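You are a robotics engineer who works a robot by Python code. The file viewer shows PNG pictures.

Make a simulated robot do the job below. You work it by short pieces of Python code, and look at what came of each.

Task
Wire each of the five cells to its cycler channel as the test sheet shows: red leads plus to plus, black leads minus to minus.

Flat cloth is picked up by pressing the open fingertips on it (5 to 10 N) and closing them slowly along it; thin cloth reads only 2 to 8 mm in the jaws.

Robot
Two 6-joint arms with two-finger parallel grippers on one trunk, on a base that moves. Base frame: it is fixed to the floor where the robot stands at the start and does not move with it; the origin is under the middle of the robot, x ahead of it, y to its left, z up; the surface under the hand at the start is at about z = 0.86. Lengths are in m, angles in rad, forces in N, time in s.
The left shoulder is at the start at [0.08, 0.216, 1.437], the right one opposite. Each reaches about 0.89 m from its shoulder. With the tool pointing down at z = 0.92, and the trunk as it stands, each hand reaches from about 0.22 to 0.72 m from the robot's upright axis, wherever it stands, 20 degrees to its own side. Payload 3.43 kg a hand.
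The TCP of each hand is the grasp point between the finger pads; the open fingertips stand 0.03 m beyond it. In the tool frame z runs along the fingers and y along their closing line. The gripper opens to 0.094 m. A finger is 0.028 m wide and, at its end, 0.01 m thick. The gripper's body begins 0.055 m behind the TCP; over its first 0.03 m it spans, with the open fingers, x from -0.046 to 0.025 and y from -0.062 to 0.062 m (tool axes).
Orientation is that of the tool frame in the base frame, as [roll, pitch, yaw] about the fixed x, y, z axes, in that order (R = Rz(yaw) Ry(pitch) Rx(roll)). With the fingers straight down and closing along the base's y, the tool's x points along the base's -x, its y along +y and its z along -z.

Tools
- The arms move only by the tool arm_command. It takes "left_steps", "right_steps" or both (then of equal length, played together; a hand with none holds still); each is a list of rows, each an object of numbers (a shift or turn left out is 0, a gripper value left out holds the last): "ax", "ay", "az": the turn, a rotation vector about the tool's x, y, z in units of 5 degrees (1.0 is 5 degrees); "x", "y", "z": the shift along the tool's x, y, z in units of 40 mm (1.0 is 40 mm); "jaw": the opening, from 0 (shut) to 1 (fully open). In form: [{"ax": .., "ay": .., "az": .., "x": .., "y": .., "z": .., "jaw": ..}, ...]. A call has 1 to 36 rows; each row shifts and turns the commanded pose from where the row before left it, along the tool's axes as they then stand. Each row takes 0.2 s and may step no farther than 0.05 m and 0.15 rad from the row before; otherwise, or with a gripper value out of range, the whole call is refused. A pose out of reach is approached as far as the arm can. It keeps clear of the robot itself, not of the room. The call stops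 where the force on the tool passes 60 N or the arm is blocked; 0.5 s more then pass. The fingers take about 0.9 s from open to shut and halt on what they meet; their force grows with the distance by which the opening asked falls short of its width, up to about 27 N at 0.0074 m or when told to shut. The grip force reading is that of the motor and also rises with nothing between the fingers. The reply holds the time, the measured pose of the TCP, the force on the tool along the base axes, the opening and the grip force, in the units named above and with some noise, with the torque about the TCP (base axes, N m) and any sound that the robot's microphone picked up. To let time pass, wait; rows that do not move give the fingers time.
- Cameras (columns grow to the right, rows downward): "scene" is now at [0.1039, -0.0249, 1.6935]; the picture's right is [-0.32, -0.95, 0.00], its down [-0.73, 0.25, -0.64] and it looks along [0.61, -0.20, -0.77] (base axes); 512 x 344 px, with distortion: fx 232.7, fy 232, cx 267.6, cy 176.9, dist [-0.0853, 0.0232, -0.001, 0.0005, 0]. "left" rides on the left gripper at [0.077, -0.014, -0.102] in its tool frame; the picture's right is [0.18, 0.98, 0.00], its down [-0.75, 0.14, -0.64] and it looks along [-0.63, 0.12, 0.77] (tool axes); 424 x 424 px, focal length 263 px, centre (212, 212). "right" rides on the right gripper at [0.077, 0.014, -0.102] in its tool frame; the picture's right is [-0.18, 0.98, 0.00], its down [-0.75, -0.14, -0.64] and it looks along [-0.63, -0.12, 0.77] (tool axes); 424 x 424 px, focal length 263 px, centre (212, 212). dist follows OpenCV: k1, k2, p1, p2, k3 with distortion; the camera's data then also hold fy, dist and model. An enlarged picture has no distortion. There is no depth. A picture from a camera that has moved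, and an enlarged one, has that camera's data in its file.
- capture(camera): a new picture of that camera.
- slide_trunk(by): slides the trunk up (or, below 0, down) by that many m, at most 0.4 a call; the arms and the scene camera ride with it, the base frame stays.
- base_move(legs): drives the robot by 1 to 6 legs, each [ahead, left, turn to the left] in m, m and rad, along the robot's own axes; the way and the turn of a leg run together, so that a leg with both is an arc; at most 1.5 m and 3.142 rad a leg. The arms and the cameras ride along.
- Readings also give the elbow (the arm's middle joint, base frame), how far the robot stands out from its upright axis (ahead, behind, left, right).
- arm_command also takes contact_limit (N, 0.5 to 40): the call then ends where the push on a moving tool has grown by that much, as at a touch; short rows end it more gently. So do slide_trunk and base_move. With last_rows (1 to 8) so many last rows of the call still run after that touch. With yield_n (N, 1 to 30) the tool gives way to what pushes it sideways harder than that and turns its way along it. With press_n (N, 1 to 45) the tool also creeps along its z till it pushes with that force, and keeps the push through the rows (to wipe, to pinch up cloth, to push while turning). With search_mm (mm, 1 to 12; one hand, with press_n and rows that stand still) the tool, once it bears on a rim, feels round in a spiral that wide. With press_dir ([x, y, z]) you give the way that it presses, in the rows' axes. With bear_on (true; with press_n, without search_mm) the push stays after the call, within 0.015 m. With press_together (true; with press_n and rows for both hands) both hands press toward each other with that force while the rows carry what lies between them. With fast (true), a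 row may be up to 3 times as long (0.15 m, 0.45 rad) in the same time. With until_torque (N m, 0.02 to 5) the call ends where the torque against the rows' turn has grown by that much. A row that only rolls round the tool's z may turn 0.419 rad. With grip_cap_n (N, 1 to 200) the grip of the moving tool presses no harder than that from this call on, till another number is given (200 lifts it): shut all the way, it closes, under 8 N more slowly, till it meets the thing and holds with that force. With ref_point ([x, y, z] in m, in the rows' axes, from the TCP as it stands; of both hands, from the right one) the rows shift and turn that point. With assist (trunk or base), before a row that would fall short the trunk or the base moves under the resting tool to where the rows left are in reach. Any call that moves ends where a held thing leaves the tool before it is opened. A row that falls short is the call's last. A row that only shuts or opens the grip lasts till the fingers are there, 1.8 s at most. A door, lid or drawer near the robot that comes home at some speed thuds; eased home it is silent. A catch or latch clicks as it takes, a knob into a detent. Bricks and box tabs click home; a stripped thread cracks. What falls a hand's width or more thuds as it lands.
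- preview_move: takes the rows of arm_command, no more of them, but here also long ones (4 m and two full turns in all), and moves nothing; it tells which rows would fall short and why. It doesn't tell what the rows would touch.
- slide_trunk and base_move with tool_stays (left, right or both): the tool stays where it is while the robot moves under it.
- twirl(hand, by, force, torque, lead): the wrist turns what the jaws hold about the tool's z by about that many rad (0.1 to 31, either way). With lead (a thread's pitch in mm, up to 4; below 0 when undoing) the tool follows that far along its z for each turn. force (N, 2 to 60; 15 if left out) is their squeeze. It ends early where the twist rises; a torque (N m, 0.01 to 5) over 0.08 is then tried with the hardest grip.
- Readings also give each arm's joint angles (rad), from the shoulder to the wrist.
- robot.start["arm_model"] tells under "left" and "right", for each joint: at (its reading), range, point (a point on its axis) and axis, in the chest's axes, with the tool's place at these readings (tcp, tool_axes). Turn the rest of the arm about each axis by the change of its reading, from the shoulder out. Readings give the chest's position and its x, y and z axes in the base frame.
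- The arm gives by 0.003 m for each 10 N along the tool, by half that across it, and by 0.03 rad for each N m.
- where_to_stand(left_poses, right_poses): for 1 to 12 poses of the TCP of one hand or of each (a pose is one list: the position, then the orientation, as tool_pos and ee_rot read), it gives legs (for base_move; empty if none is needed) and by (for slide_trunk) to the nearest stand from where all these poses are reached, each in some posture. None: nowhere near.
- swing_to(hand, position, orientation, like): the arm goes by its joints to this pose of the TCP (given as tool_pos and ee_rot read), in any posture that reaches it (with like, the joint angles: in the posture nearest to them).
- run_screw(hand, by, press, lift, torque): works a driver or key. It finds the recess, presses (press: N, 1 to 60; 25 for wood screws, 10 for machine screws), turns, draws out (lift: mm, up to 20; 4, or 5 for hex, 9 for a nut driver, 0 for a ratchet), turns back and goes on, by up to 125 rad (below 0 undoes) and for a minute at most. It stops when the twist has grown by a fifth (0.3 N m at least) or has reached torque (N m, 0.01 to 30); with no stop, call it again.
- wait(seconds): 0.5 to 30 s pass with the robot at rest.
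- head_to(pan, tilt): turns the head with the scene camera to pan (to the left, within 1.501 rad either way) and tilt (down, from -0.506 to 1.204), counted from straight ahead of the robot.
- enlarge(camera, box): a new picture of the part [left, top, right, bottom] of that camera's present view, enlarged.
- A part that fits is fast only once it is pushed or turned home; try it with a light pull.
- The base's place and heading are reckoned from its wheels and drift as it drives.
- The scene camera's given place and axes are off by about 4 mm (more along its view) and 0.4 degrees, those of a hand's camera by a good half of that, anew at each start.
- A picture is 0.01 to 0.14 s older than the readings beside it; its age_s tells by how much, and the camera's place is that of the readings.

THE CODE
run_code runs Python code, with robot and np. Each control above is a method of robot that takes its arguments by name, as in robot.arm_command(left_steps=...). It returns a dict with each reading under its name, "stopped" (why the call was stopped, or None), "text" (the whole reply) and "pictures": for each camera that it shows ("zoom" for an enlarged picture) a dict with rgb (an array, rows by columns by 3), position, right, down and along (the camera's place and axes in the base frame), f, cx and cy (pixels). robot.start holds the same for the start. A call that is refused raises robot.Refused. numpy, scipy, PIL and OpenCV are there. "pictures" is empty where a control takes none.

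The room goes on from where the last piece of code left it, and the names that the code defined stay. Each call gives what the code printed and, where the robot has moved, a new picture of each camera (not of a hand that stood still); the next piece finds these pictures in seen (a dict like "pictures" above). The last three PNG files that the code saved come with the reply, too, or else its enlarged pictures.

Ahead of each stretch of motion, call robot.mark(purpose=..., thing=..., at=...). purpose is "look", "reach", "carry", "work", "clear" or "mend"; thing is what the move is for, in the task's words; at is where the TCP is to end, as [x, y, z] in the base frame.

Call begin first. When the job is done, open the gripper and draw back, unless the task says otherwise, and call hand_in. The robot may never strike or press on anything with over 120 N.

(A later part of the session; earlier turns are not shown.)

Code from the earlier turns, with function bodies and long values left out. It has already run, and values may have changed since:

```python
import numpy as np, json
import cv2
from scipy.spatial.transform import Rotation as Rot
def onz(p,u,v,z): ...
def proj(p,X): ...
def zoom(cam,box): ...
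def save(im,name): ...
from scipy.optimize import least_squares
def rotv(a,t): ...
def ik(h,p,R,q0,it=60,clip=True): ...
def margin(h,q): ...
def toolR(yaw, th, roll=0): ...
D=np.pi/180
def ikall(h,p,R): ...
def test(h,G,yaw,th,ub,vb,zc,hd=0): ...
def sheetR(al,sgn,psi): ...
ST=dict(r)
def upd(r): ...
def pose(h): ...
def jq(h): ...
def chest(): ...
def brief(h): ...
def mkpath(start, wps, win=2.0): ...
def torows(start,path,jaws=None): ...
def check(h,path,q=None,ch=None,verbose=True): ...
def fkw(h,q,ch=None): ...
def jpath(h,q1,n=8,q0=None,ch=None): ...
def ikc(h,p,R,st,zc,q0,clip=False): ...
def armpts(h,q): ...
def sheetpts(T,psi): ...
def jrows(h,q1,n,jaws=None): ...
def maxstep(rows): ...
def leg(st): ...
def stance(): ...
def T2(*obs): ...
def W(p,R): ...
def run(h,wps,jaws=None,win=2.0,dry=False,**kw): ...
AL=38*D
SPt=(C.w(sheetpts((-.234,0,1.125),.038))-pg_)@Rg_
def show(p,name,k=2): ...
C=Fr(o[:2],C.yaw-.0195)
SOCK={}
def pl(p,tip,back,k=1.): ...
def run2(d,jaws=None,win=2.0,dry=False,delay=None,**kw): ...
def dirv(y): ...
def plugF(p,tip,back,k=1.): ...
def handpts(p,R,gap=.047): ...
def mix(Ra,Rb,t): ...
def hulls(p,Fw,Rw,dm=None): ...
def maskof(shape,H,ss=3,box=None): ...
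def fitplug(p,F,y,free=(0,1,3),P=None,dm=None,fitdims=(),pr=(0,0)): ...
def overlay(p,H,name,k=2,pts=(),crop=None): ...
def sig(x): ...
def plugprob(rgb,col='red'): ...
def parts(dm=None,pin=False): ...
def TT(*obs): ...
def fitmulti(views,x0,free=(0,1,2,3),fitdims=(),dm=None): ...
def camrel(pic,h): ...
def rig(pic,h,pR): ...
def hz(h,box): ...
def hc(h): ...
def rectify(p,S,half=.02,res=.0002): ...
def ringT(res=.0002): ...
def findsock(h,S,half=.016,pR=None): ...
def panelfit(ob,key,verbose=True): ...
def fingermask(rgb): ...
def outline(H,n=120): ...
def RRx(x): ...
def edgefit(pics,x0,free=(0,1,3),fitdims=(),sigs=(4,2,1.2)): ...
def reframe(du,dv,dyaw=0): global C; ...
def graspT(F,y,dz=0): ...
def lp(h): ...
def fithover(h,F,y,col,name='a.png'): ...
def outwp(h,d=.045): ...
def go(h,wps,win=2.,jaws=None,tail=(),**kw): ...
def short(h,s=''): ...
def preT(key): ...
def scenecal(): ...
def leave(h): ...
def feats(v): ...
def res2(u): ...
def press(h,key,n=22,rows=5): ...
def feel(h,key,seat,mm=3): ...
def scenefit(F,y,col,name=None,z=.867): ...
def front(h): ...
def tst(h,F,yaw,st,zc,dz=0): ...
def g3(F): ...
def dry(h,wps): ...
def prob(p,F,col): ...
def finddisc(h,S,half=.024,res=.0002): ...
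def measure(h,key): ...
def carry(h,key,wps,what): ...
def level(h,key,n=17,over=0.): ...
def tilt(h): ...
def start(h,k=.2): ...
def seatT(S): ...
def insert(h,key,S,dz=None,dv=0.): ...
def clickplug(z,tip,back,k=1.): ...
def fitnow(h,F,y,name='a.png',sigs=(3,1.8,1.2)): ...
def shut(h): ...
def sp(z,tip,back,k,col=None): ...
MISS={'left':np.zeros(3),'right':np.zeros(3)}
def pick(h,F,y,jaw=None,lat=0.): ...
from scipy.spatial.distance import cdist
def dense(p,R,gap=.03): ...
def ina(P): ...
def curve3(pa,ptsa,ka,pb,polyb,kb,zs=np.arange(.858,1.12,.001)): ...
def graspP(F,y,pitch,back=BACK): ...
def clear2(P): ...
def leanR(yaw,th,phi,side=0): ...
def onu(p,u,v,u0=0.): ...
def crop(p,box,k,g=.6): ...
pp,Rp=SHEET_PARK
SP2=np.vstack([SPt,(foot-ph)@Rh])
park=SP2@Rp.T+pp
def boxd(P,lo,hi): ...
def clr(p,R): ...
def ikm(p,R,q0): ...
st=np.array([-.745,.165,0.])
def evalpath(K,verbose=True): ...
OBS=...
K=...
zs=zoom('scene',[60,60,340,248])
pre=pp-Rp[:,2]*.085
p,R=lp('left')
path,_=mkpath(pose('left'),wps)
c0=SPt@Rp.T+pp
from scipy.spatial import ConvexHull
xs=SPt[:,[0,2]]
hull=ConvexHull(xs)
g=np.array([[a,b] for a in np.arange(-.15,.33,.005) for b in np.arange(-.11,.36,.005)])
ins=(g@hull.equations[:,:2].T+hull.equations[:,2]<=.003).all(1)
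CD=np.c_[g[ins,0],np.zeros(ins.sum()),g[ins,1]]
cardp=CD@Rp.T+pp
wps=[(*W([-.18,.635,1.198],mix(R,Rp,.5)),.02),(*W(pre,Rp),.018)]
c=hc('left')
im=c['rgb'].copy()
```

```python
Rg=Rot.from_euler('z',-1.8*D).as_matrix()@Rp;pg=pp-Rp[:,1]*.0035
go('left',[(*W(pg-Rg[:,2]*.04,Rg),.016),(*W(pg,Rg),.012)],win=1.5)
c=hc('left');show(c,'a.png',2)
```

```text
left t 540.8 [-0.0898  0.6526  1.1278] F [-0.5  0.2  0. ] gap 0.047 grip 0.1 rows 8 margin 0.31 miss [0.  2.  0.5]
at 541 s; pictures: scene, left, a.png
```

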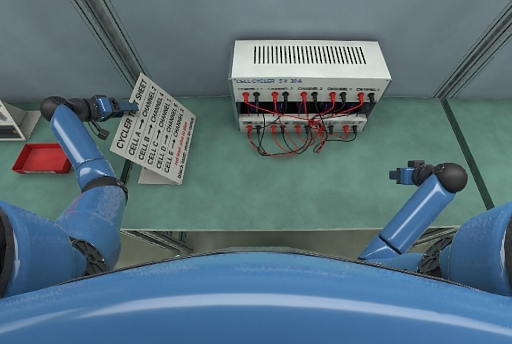

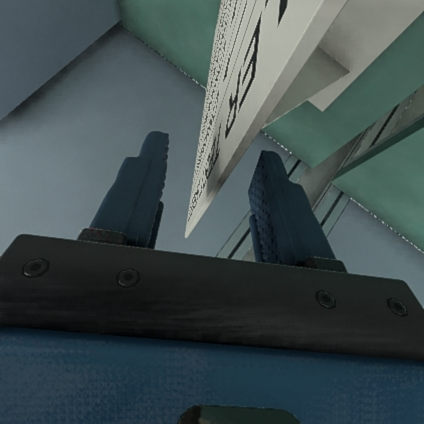

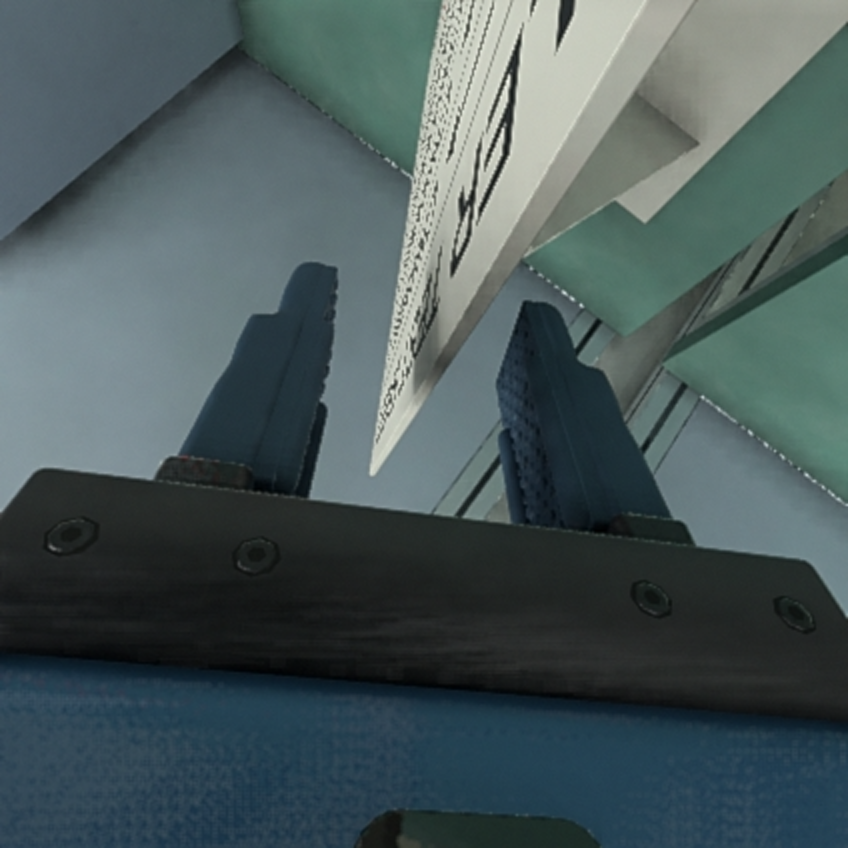

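```python
upd(robot.arm_command(left_steps=[dict(jaw=0)]));short('left')
assert .004<ST['left_finger_gap']<.010
robot.mark(purpose='carry',thing='test sheet, back to its place',at=[float(v) for v in C.w([-.238,.012,1.128])])
def sw(K,v=.024): return [(*W([u,v_,z_],sheetR(AL,1,a*D)),v) for u,v_,z_,a in K]
go('left',sw([(-.094,.652,1.158,88)],.012)+sw(K[1:3]))
def sheetshow(name='a.png',box=[100,60,380,248]):
    p,R=lp('left');zs=zoom('scene',box);im=zs['rgb'].copy()
    for q in proj(zs,C.w(SP2@R.T+p))[::2]: cv2.circle(im,(int(q[0]),int(q[1])),1,(255,128,0),-1)
    save(cv2.resize(im,None,fx=2,fy=2,interpolation=cv2.INTER_CUBIC),name)
sheetshow()
```

```text
left t 542.0 [-0.09    0.6531  1.1281] F [-0.4  0.   0.3] gap 0.0071 grip 27.3 
left t 545.5 [-0.2539  0.4801  1.156 ] F [-0.3  0.7 -2. ] gap 0.0072 grip 27.0 rows 15 margin 0.24 miss [-1.1 -0.1  2. ]
at 545 s; pictures: scene, left, a.png
```

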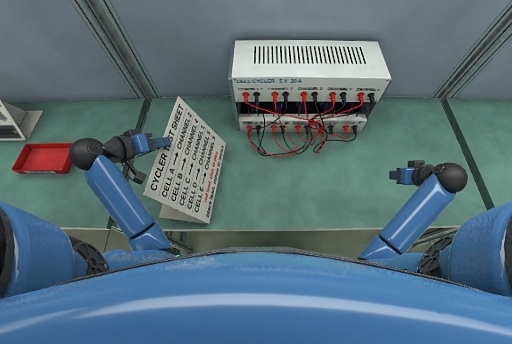

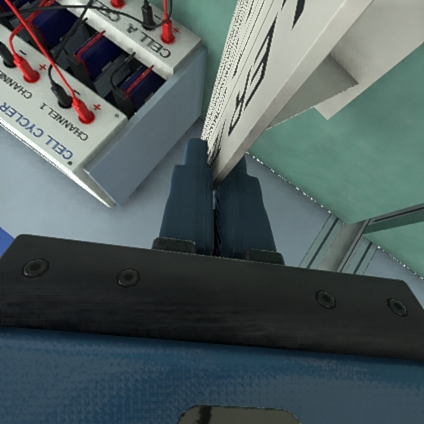

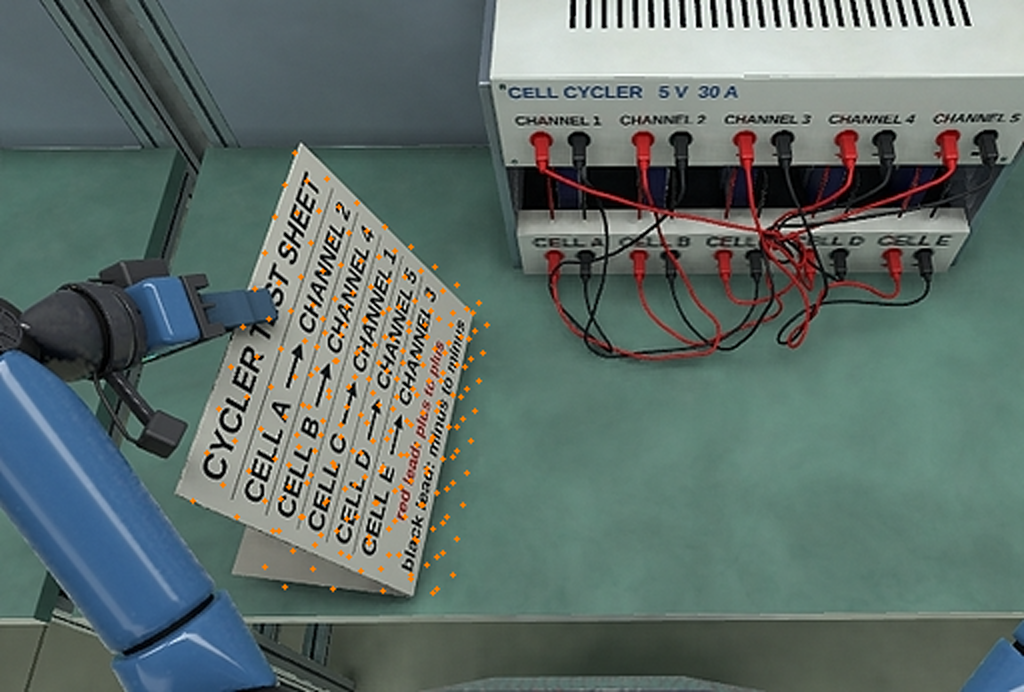

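```python
p,R=lp('left');zs=zoom('scene',[100,60,380,248])
# card corners in tool frame from the model
loc=(SPt@sheetR(AL,1,0).T)
ev=loc[:,1];dd=loc@np.array([-.5,0,-.866]);cor=np.array([[-.5*d_,e_,-.866*d_] for d_ in(dd.min(),dd.max()) for e_ in(ev.min(),ev.max())]);print(cor)
obs=np.array([[301,143],[176,492],[473,312],[413,595]])/2
def model(x):
    Rs=Rot.from_rotvec([x[0],x[1],x[2]]).as_matrix()
    return ((cor+[0,x[3],0])@Rs.T)@sheetR(AL,1,0)@R.T+p+[x[4],x[5],0]
s=least_squares(lambda x:np.r_[(proj(zs,C.w(model(x)))-obs).ravel(),x[3]/.01,x[4]/.004,x[5]/.004],np.zeros(6));xs_=s.x;print(xs_[:3]/D,xs_[3:],s.fun.round(1));print(model(xs_))
Rs=Rot.from_rotvec(xs_[:3]).as_matrix();SP0=SP2.copy()
SP2=((SP0@sheetR(AL,1,0).T+[0,xs_[3],0])@Rs.T)@sheetR(AL,1,0)
K2=[(-.32,.41,1.16,80),(-.35,.33,1.162,70),(-.368,.26,1.162,57),(-.37,.19,1.162,44),(-.358,.11,1.162,32),(-.33,.05,1.162,19),(-.285,.018,1.16,7),(-.256,.012,1.152,3)]
path,_=mkpath(pose('left'),sw(K2));qs,es=check('left',path)
print(np.array([[clr(C.l(p_),C.R.T@R_)[0],(SP2@(C.R.T@R_).T+C.l(p_))[:,2].min(),clr(C.l(p_),C.R.T@R_)[1]] for p_,R_ in path]).round(3).T)
A=dense(*lp('right'));print('right hand',min(cdist(A,SP2@(C.R.T@R_).T+C.l(p_)).min() for p_,R_ in path))
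print(robot.preview_move(left_steps=torows(pose('left'),path))['text'])
```

```text
[[-0.0011 -0.1854 -0.0018]
 [-0.0011  0.1709 -0.0018]
 [-0.1513 -0.1854 -0.262 ]
 [-0.1513  0.1709 -0.262 ]]
[-1.3356 -6.0376 -3.7766] [-0.0054  0.0014  0.0058] [ 0.3  0.9  0.3  0.3  0.3  0.7 -0.1 -1.4 -0.5  0.3  1.4]
[[-0.0632  0.4623  1.1579]
 [-0.4169  0.5047  1.1507]
 [-0.0721  0.3409  0.8832]
 [-0.4259  0.3833  0.8761]]
left rows 26 max err 0.0000 min margins [1.28 0.93 0.11 1.99 0.15 2.43] max dq 0.15 end q [-0.45  0.56  1.38  0.87 -1.86 -0.57]
[[ 0.08   0.064  0.042  0.022  0.028  0.027  0.032  0.035  0.037  0.029
   0.022  0.016  0.023  0.029  0.035  0.039  0.031  0.025  0.028  0.031
   0.039  0.043  0.037  0.026  0.014  0.009]
 [ 0.874  0.875  0.876  0.877  0.878  0.879  0.879  0.88   0.88   0.88
   0.88   0.88   0.88   0.88   0.88   0.88   0.88   0.88   0.88   0.88
   0.88   0.879  0.878  0.875  0.872  0.87 ]
 [-0.46  -0.469 -0.481 -0.494 -0.504 -0.514 -0.526 -0.537 -0.547 -0.555
  -0.563 -0.568 -0.569 -0.568 -0.565 -0.559 -0.552 -0.544 -0.531 -0.513
  -0.493 -0.467 -0.436 -0.405 -0.384 -0.381]]
right hand 0.05462762211544847
every row is in reach
at 545 s; pictures: scene, 975_zoom.png
```

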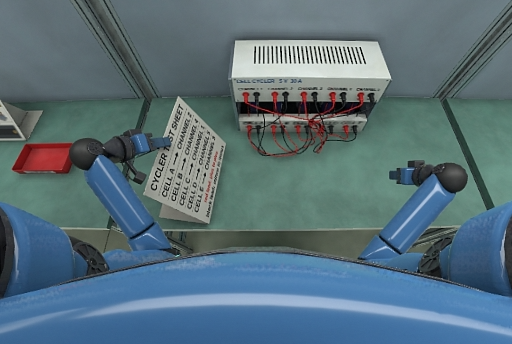

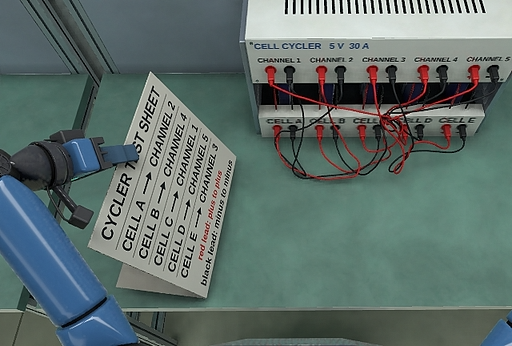

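```python
K2=[(-.32,.41,1.168,81),(-.35,.33,1.172,71),(-.368,.26,1.172,59),(-.37,.19,1.172,46),(-.358,.11,1.172,34),(-.33,.05,1.172,21),(-.288,.02,1.168,10),(-.262,.012,1.158,7)]
path,_=mkpath(pose('left'),sw(K2));qs,es=check('left',path)
ev_=np.array([[clr(C.l(p_),C.R.T@R_)[0],(SP2@(C.R.T@R_).T+C.l(p_))[:,2].min()] for p_,R_ in path]);print(ev_.min(0))
if es.max()<.002 and ev_[:,0].min()>.008:
    go('left',sw(K2))
    sheetshow('a.png',[180,80,440,255])
```

```text
left rows 26 max err 0.0000 min margins [1.28 0.93 0.08 2.   0.16 2.51] max dq 0.14 end q [-0.46  0.52  1.47  0.86 -1.84 -0.49]
[0.0097 0.8747]
left t 551.1 [-0.2606  0.0141  1.1596] F [-0.7 -0.2 -2. ] gap 0.0072 grip 27.1 rows 26 margin 0.08 miss [-1.4 -2.1 -1.6]
at 551 s; pictures: scene, left, a.png
```

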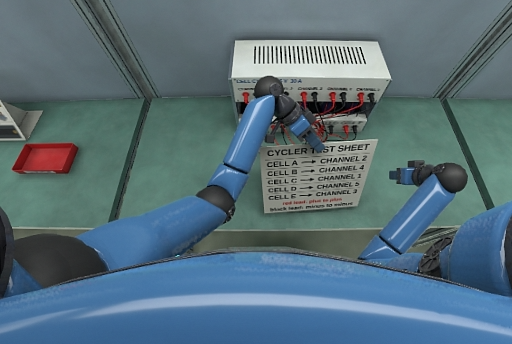

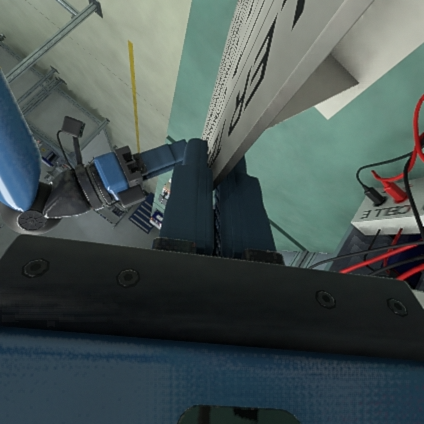

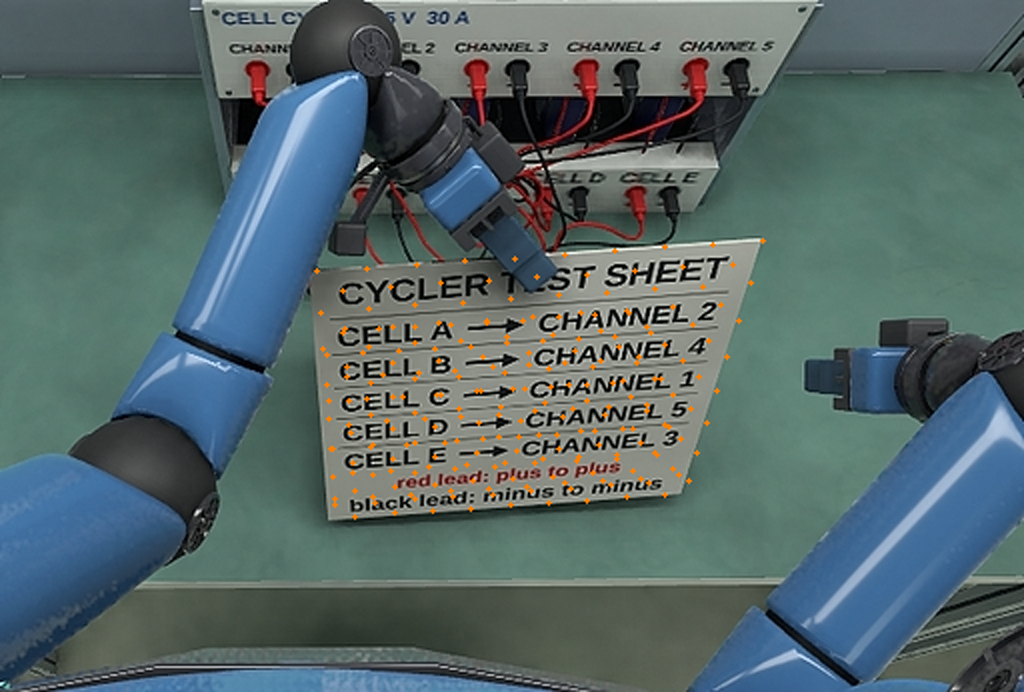

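```python
zs=zoom('scene',[180,80,440,255])
print('now',[C.l(onz(zs,u/2,v/2,.878)).round(3) for u,v in((329,519),(681,494))])
print('start',[np.array([.14-r_*.0011,.80-c_*.0011]).round(3) for c_,r_ in((567,474),(893,451))])
R=lp('left')[1];Rd=sheetR(AL,1,6.5*D)
go('left',[(*W([-.259,.014,1.143],Rd),.008),(*W([-.236,.016,1.1265],Rd),.008)],win=1.5,contact_limit=4.5)
sheetshow('a.png',[180,80,440,255])
```

```text
now [array([-0.389,  0.173,  0.878]), array([-0.366, -0.19 ,  0.878])]
start [array([-0.381,  0.176]), array([-0.356, -0.182])]
left t 553.4 [-0.2358  0.0156  1.1277] F [-0.2 -0.1 -1.7] gap 0.0071 grip 26.9 rows 8 margin 0.17 miss [-0.2  0.4 -1.2]
at 553 s; pictures: scene, left, a.png
```

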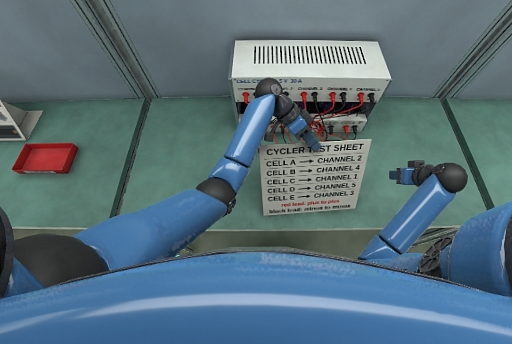

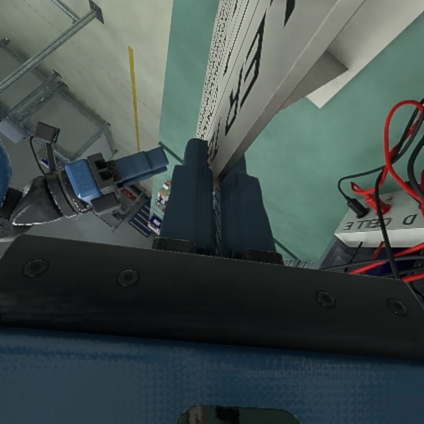

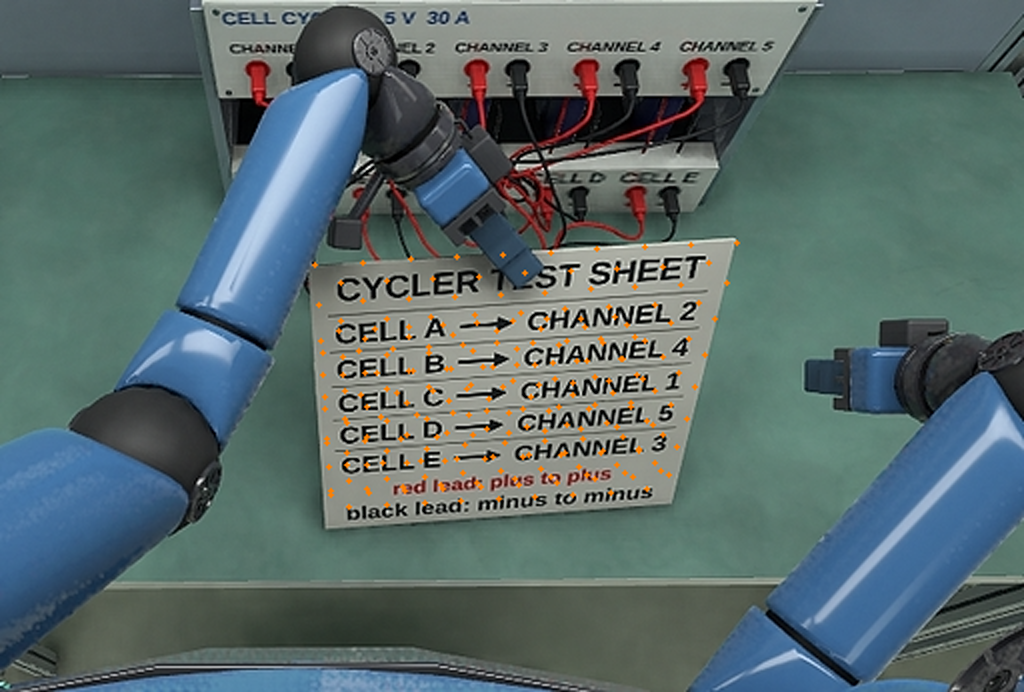

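```python
robot.mark(purpose='clear',thing='test sheet',at=[float(v) for v in C.w([-.27,.42,1.14])])
upd(robot.arm_command(left_steps=[dict(jaw=.5)]));short('left');print(ST['text'][-200:])
p,R=lp('left');cardp=CD@R.T+p
Re=leanR(20,0,28)
wps=[(*W(p-R[:,2]*.065,R),.016),(*W([-.215,.13,1.20],mix(R,Re,.4)),.025),(*W([-.24,.28,1.185],mix(R,Re,.85)),.035),(*W([-.27,.42,1.14],Re),.035)]
path,_=mkpath(pose('left'),wps);check('left',path)
print([round(float(cdist(dense(C.l(p_),C.R.T@R_,.06),cardp).min()),3) for p_,R_ in path])
print(min(boxd(dense(C.l(p_),C.R.T@R_,.094),*o) for o in OBS for p_,R_ in path))
zs=zoom('scene',[180,80,440,255]);show(zs,'a.png',2)
```

```text
left t 554.4 [-0.2361  0.0153  1.1274] F [-0.  -0.3 -0.5] gap 0.0468 grip 0.0 
ds out: [0.633, 0.386, 0.366, 0.498]
chest position: [0.1663, 0.0679, 1.4973]
chest axes: [[0.9824, -0.1866, -0.0002], [0.1866, 0.9824, 0.0001], [0.0002, -0.0002, 1.0]]
head pan, tilt: [-0.002, 1.121]
left rows 22 max err 0.0000 min margins [1.44 1.15 0.25 1.99 0.06 2.4 ] max dq 0.11 end q [ 0.14 -0.    2.31  0.07 -1.82  0.25]
[0.012, 0.02, 0.033, 0.041, 0.043, 0.047, 0.048, 0.051, 0.053, 0.056, 0.056, 0.053, 0.049, 0.047, 0.044, 0.052, 0.07, 0.096, 0.127, 0.159, 0.177, 0.183]
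0.08292509722734268
at 554 s; pictures: scene, left, a.png
```

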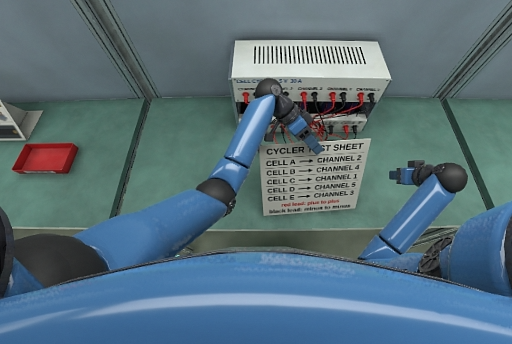

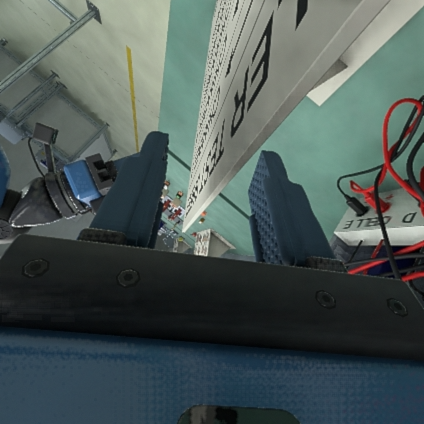

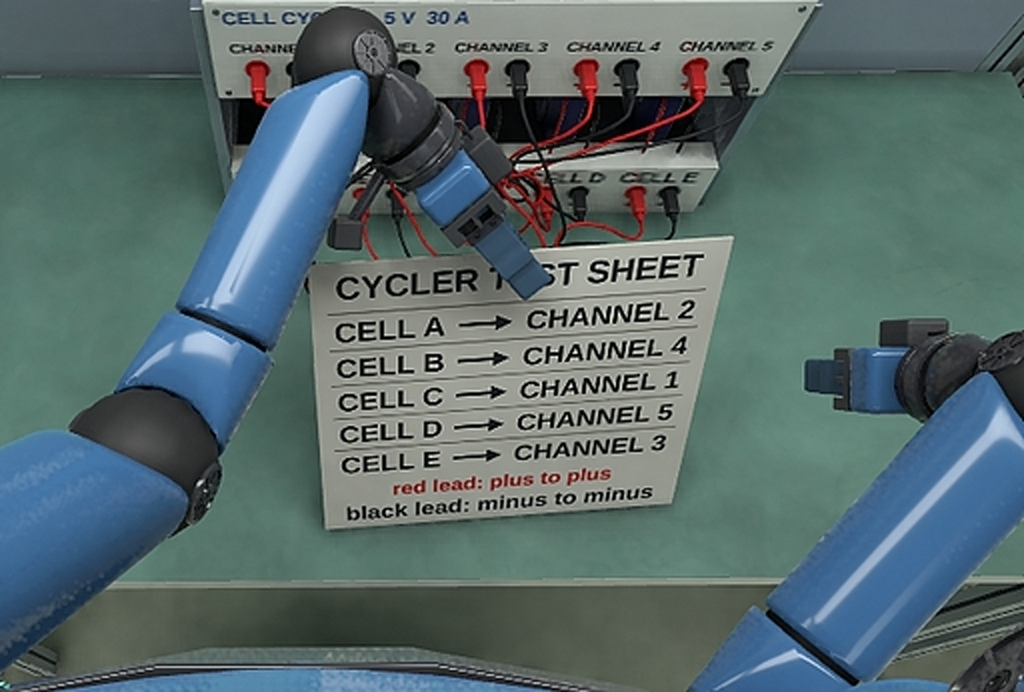

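```python
pr,Rr=lp('right')
_=run2({'left':wps,'right':[(*W(pr+[-.01,-.07,.01],Rr),.012),(*W(pr+[-.015,-.11,.015],Rr),.012)]},jaws={'left':{3:1.},'right':{1:1.}})
upd(robot.wait(seconds=1.0));short('left');short('right');print(ST['text'][-300:])
zs=zoom('scene',[200,70,420,225]);show(zs,'a.png',2)
zu=zoom('scene',[232,82,387,145]);show(zu,'b.png',2)
print('now',[C.l(onz(zoom('scene',[180,80,440,255]),u/2,v/2,.864)).round(3) for u,v in((325,529),(672,504))])
```

```text
left rows 22 max err 0.0000 min margins [1.44 1.15 0.25 1.99 0.06 2.4 ] max dq 0.11 end q [ 0.14 -0.    2.31  0.07 -1.82  0.25]
right rows 12 max err 0.0000 min margins [0.89 1.15 0.51 2.45 0.26 2.16] max dq 0.03 end q [ 0.98  0.2   1.84  0.41 -1.75 -0.84]
left t 559.1 stopped None | C [-0.2696  0.4203  1.1409] F [-0.5903 -0.1075  0.3   ] T [-0.0116  0.008  -0.03  ] gap 0.0941 grip 0.0 q [ 0.147  0.003  2.309  0.072 -1.831  0.246] chest z 1.4973
   > left joints allow a turn about the tool's z of: [3.142, -2.618]
   > right joints allow a turn about the tool's z of: [3.84, -2.094]
right t 559.1 stopped None | C [-0.3427 -0.3909  1.0812] F [-0.0271  0.7066  0.6   ] T [0.0063 0.0215 0.01  ] gap 0.0935 grip 0.1 q [ 0.983  0.201  1.847  0.417 -1.754 -0.845] chest z 1.4973
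   > left joints allow a turn about the tool's z of: [3.142, -2.618]
   > right joints allow a turn about the tool's z of: [3.84, -2.094]
left t 560.1 [-0.2694  0.4198  1.1409] F [-0.9 -0.2  0.3] gap 0.0941 grip 0.1 
right t 560.1 [-0.3426 -0.391   1.0811] F [1.2 0.7 1. ] gap 0.0935 grip 0.0 
493]
trunk travel left (down, up): [-0.829, 0.011]
robot x, y, heading: [0.1638, 0.0672, -0.187]
stands out: [0.513, 0.386, 0.366, 0.615]
chest position: [0.1662, 0.068, 1.4973]
chest axes: [[0.9824, -0.1866, -0.0002], [0.1866, 0.9824, 0.0001], [0.0002, -0.0001, 1.0]]
head pan, tilt: [-0.002, 1.121]
now [array([-0.396,  0.177,  0.864]), array([-0.372, -0.185,  0.864])]
at 560 s; pictures: scene, right, left, a.png, b.png
```

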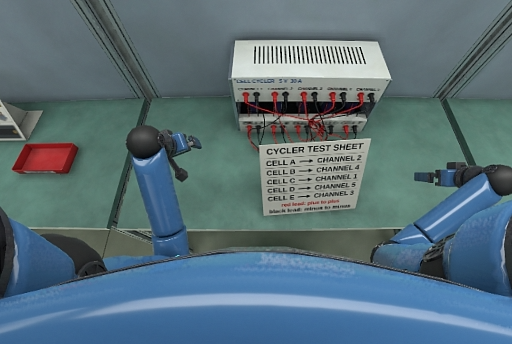

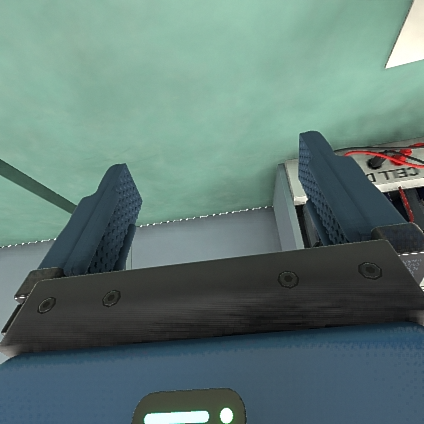

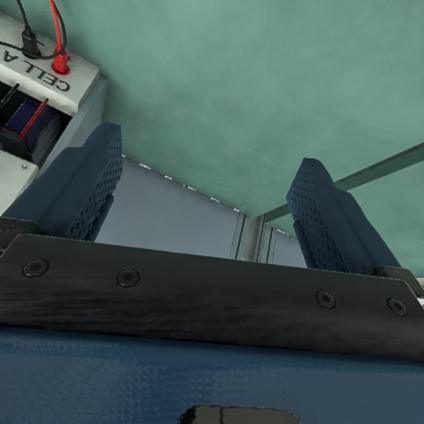

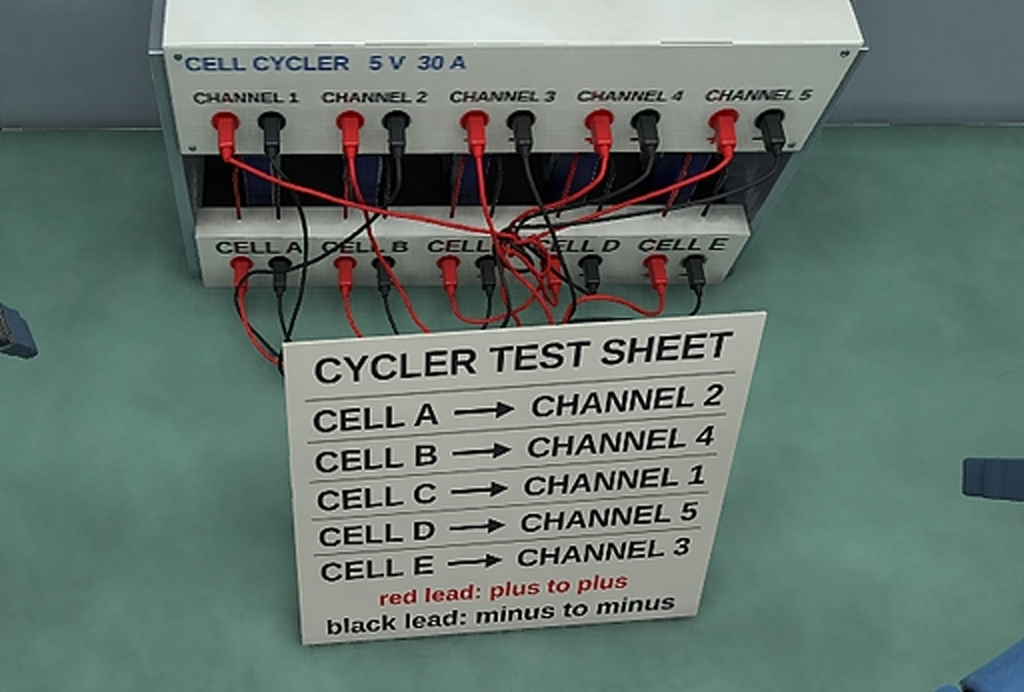

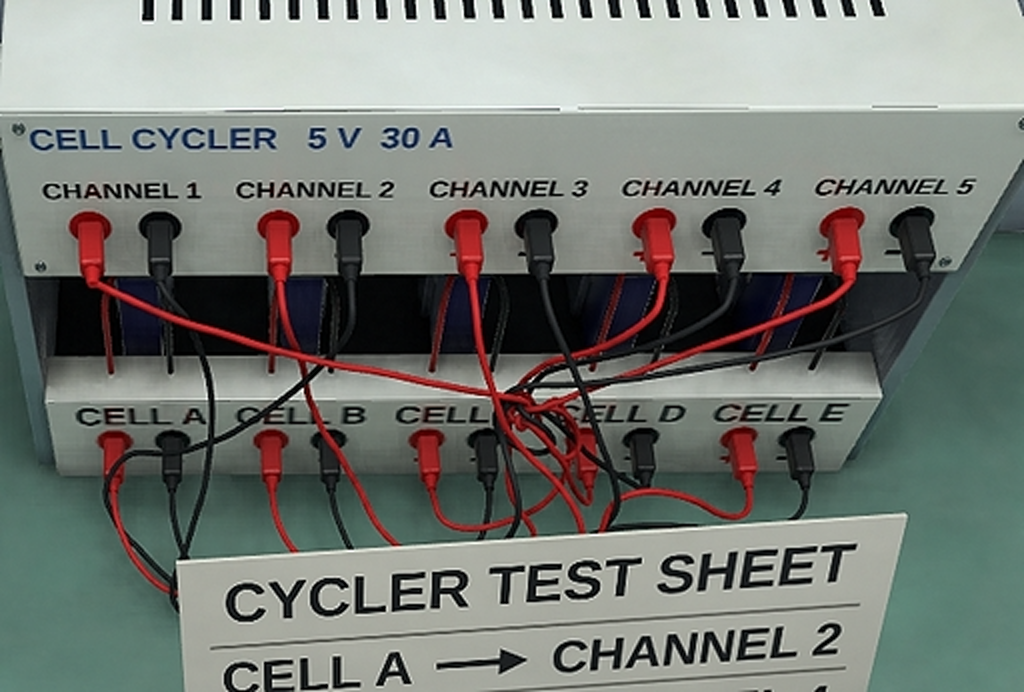

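```python
c=robot.capture(camera='scene')['pictures']['scene']
def tile(keys):
    out=[]
    for k in keys:
        uv=proj(c,C.w((SOCK[k+'+']+SOCK[k+'-'])/2+[-.015,0,0]))[0]
        z=zoom('scene',[int(uv[0]-18),int(uv[1]-12),int(uv[0]+18),int(uv[1]+12)])
        out.append(cv2.resize((255*(z['rgb']/255.)**.8).astype(np.uint8),(400,270),interpolation=cv2.INTER_AREA))
    out.append(np.zeros_like(out[0]))
    return np.vstack([np.hstack(out[:3]),np.hstack(out[3:])])
save(tile('12345'),'a.png');save(tile('ABCDE'),'b.png')
```

```text
at 560 s; pictures: a.png, b.png
```

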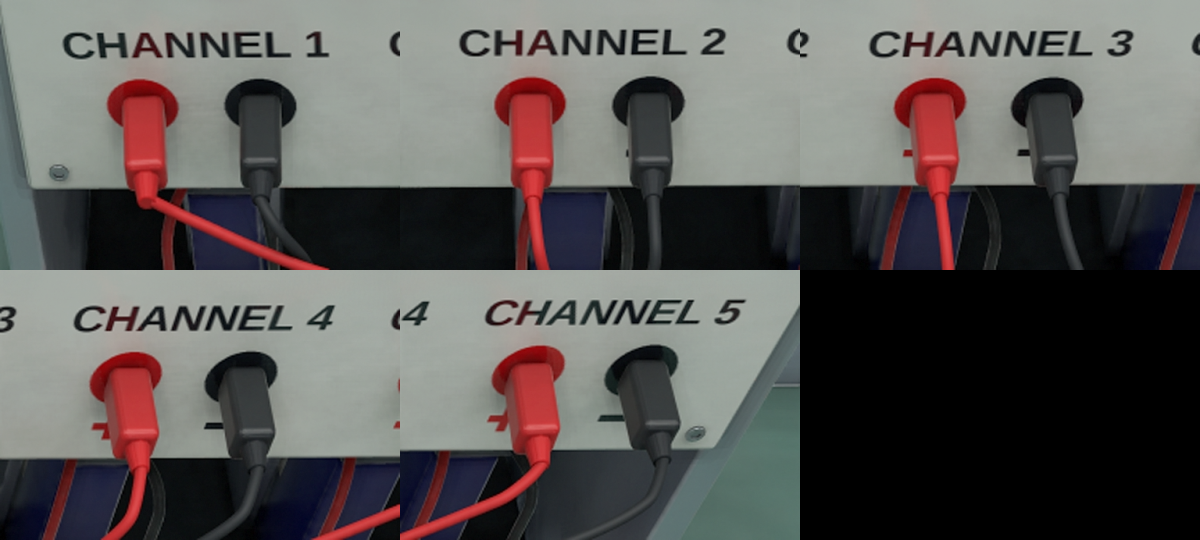

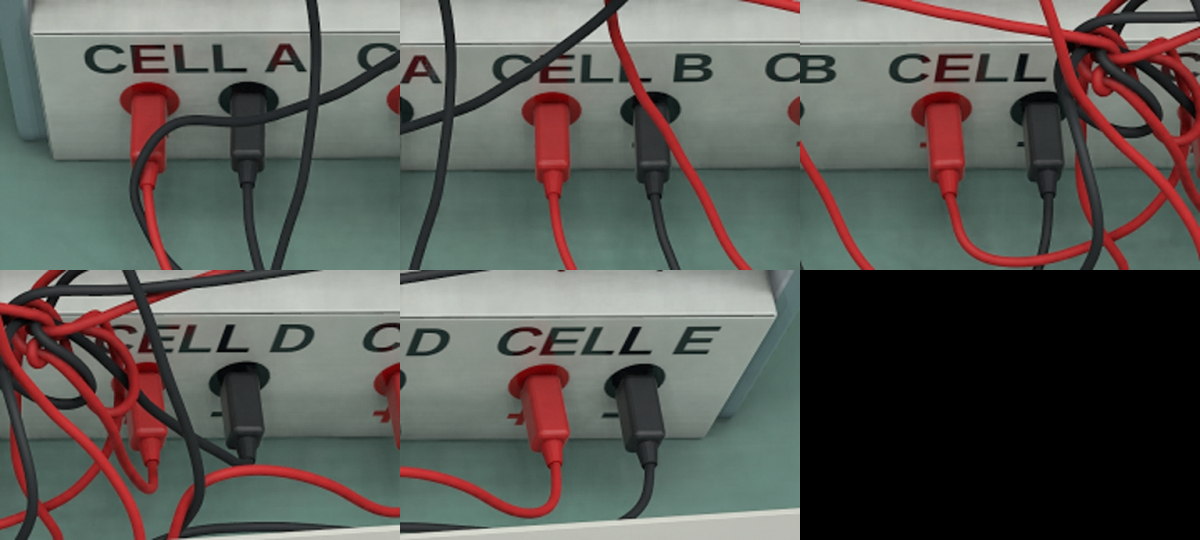

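Request:
hand_in()

```text
Handed in.
```

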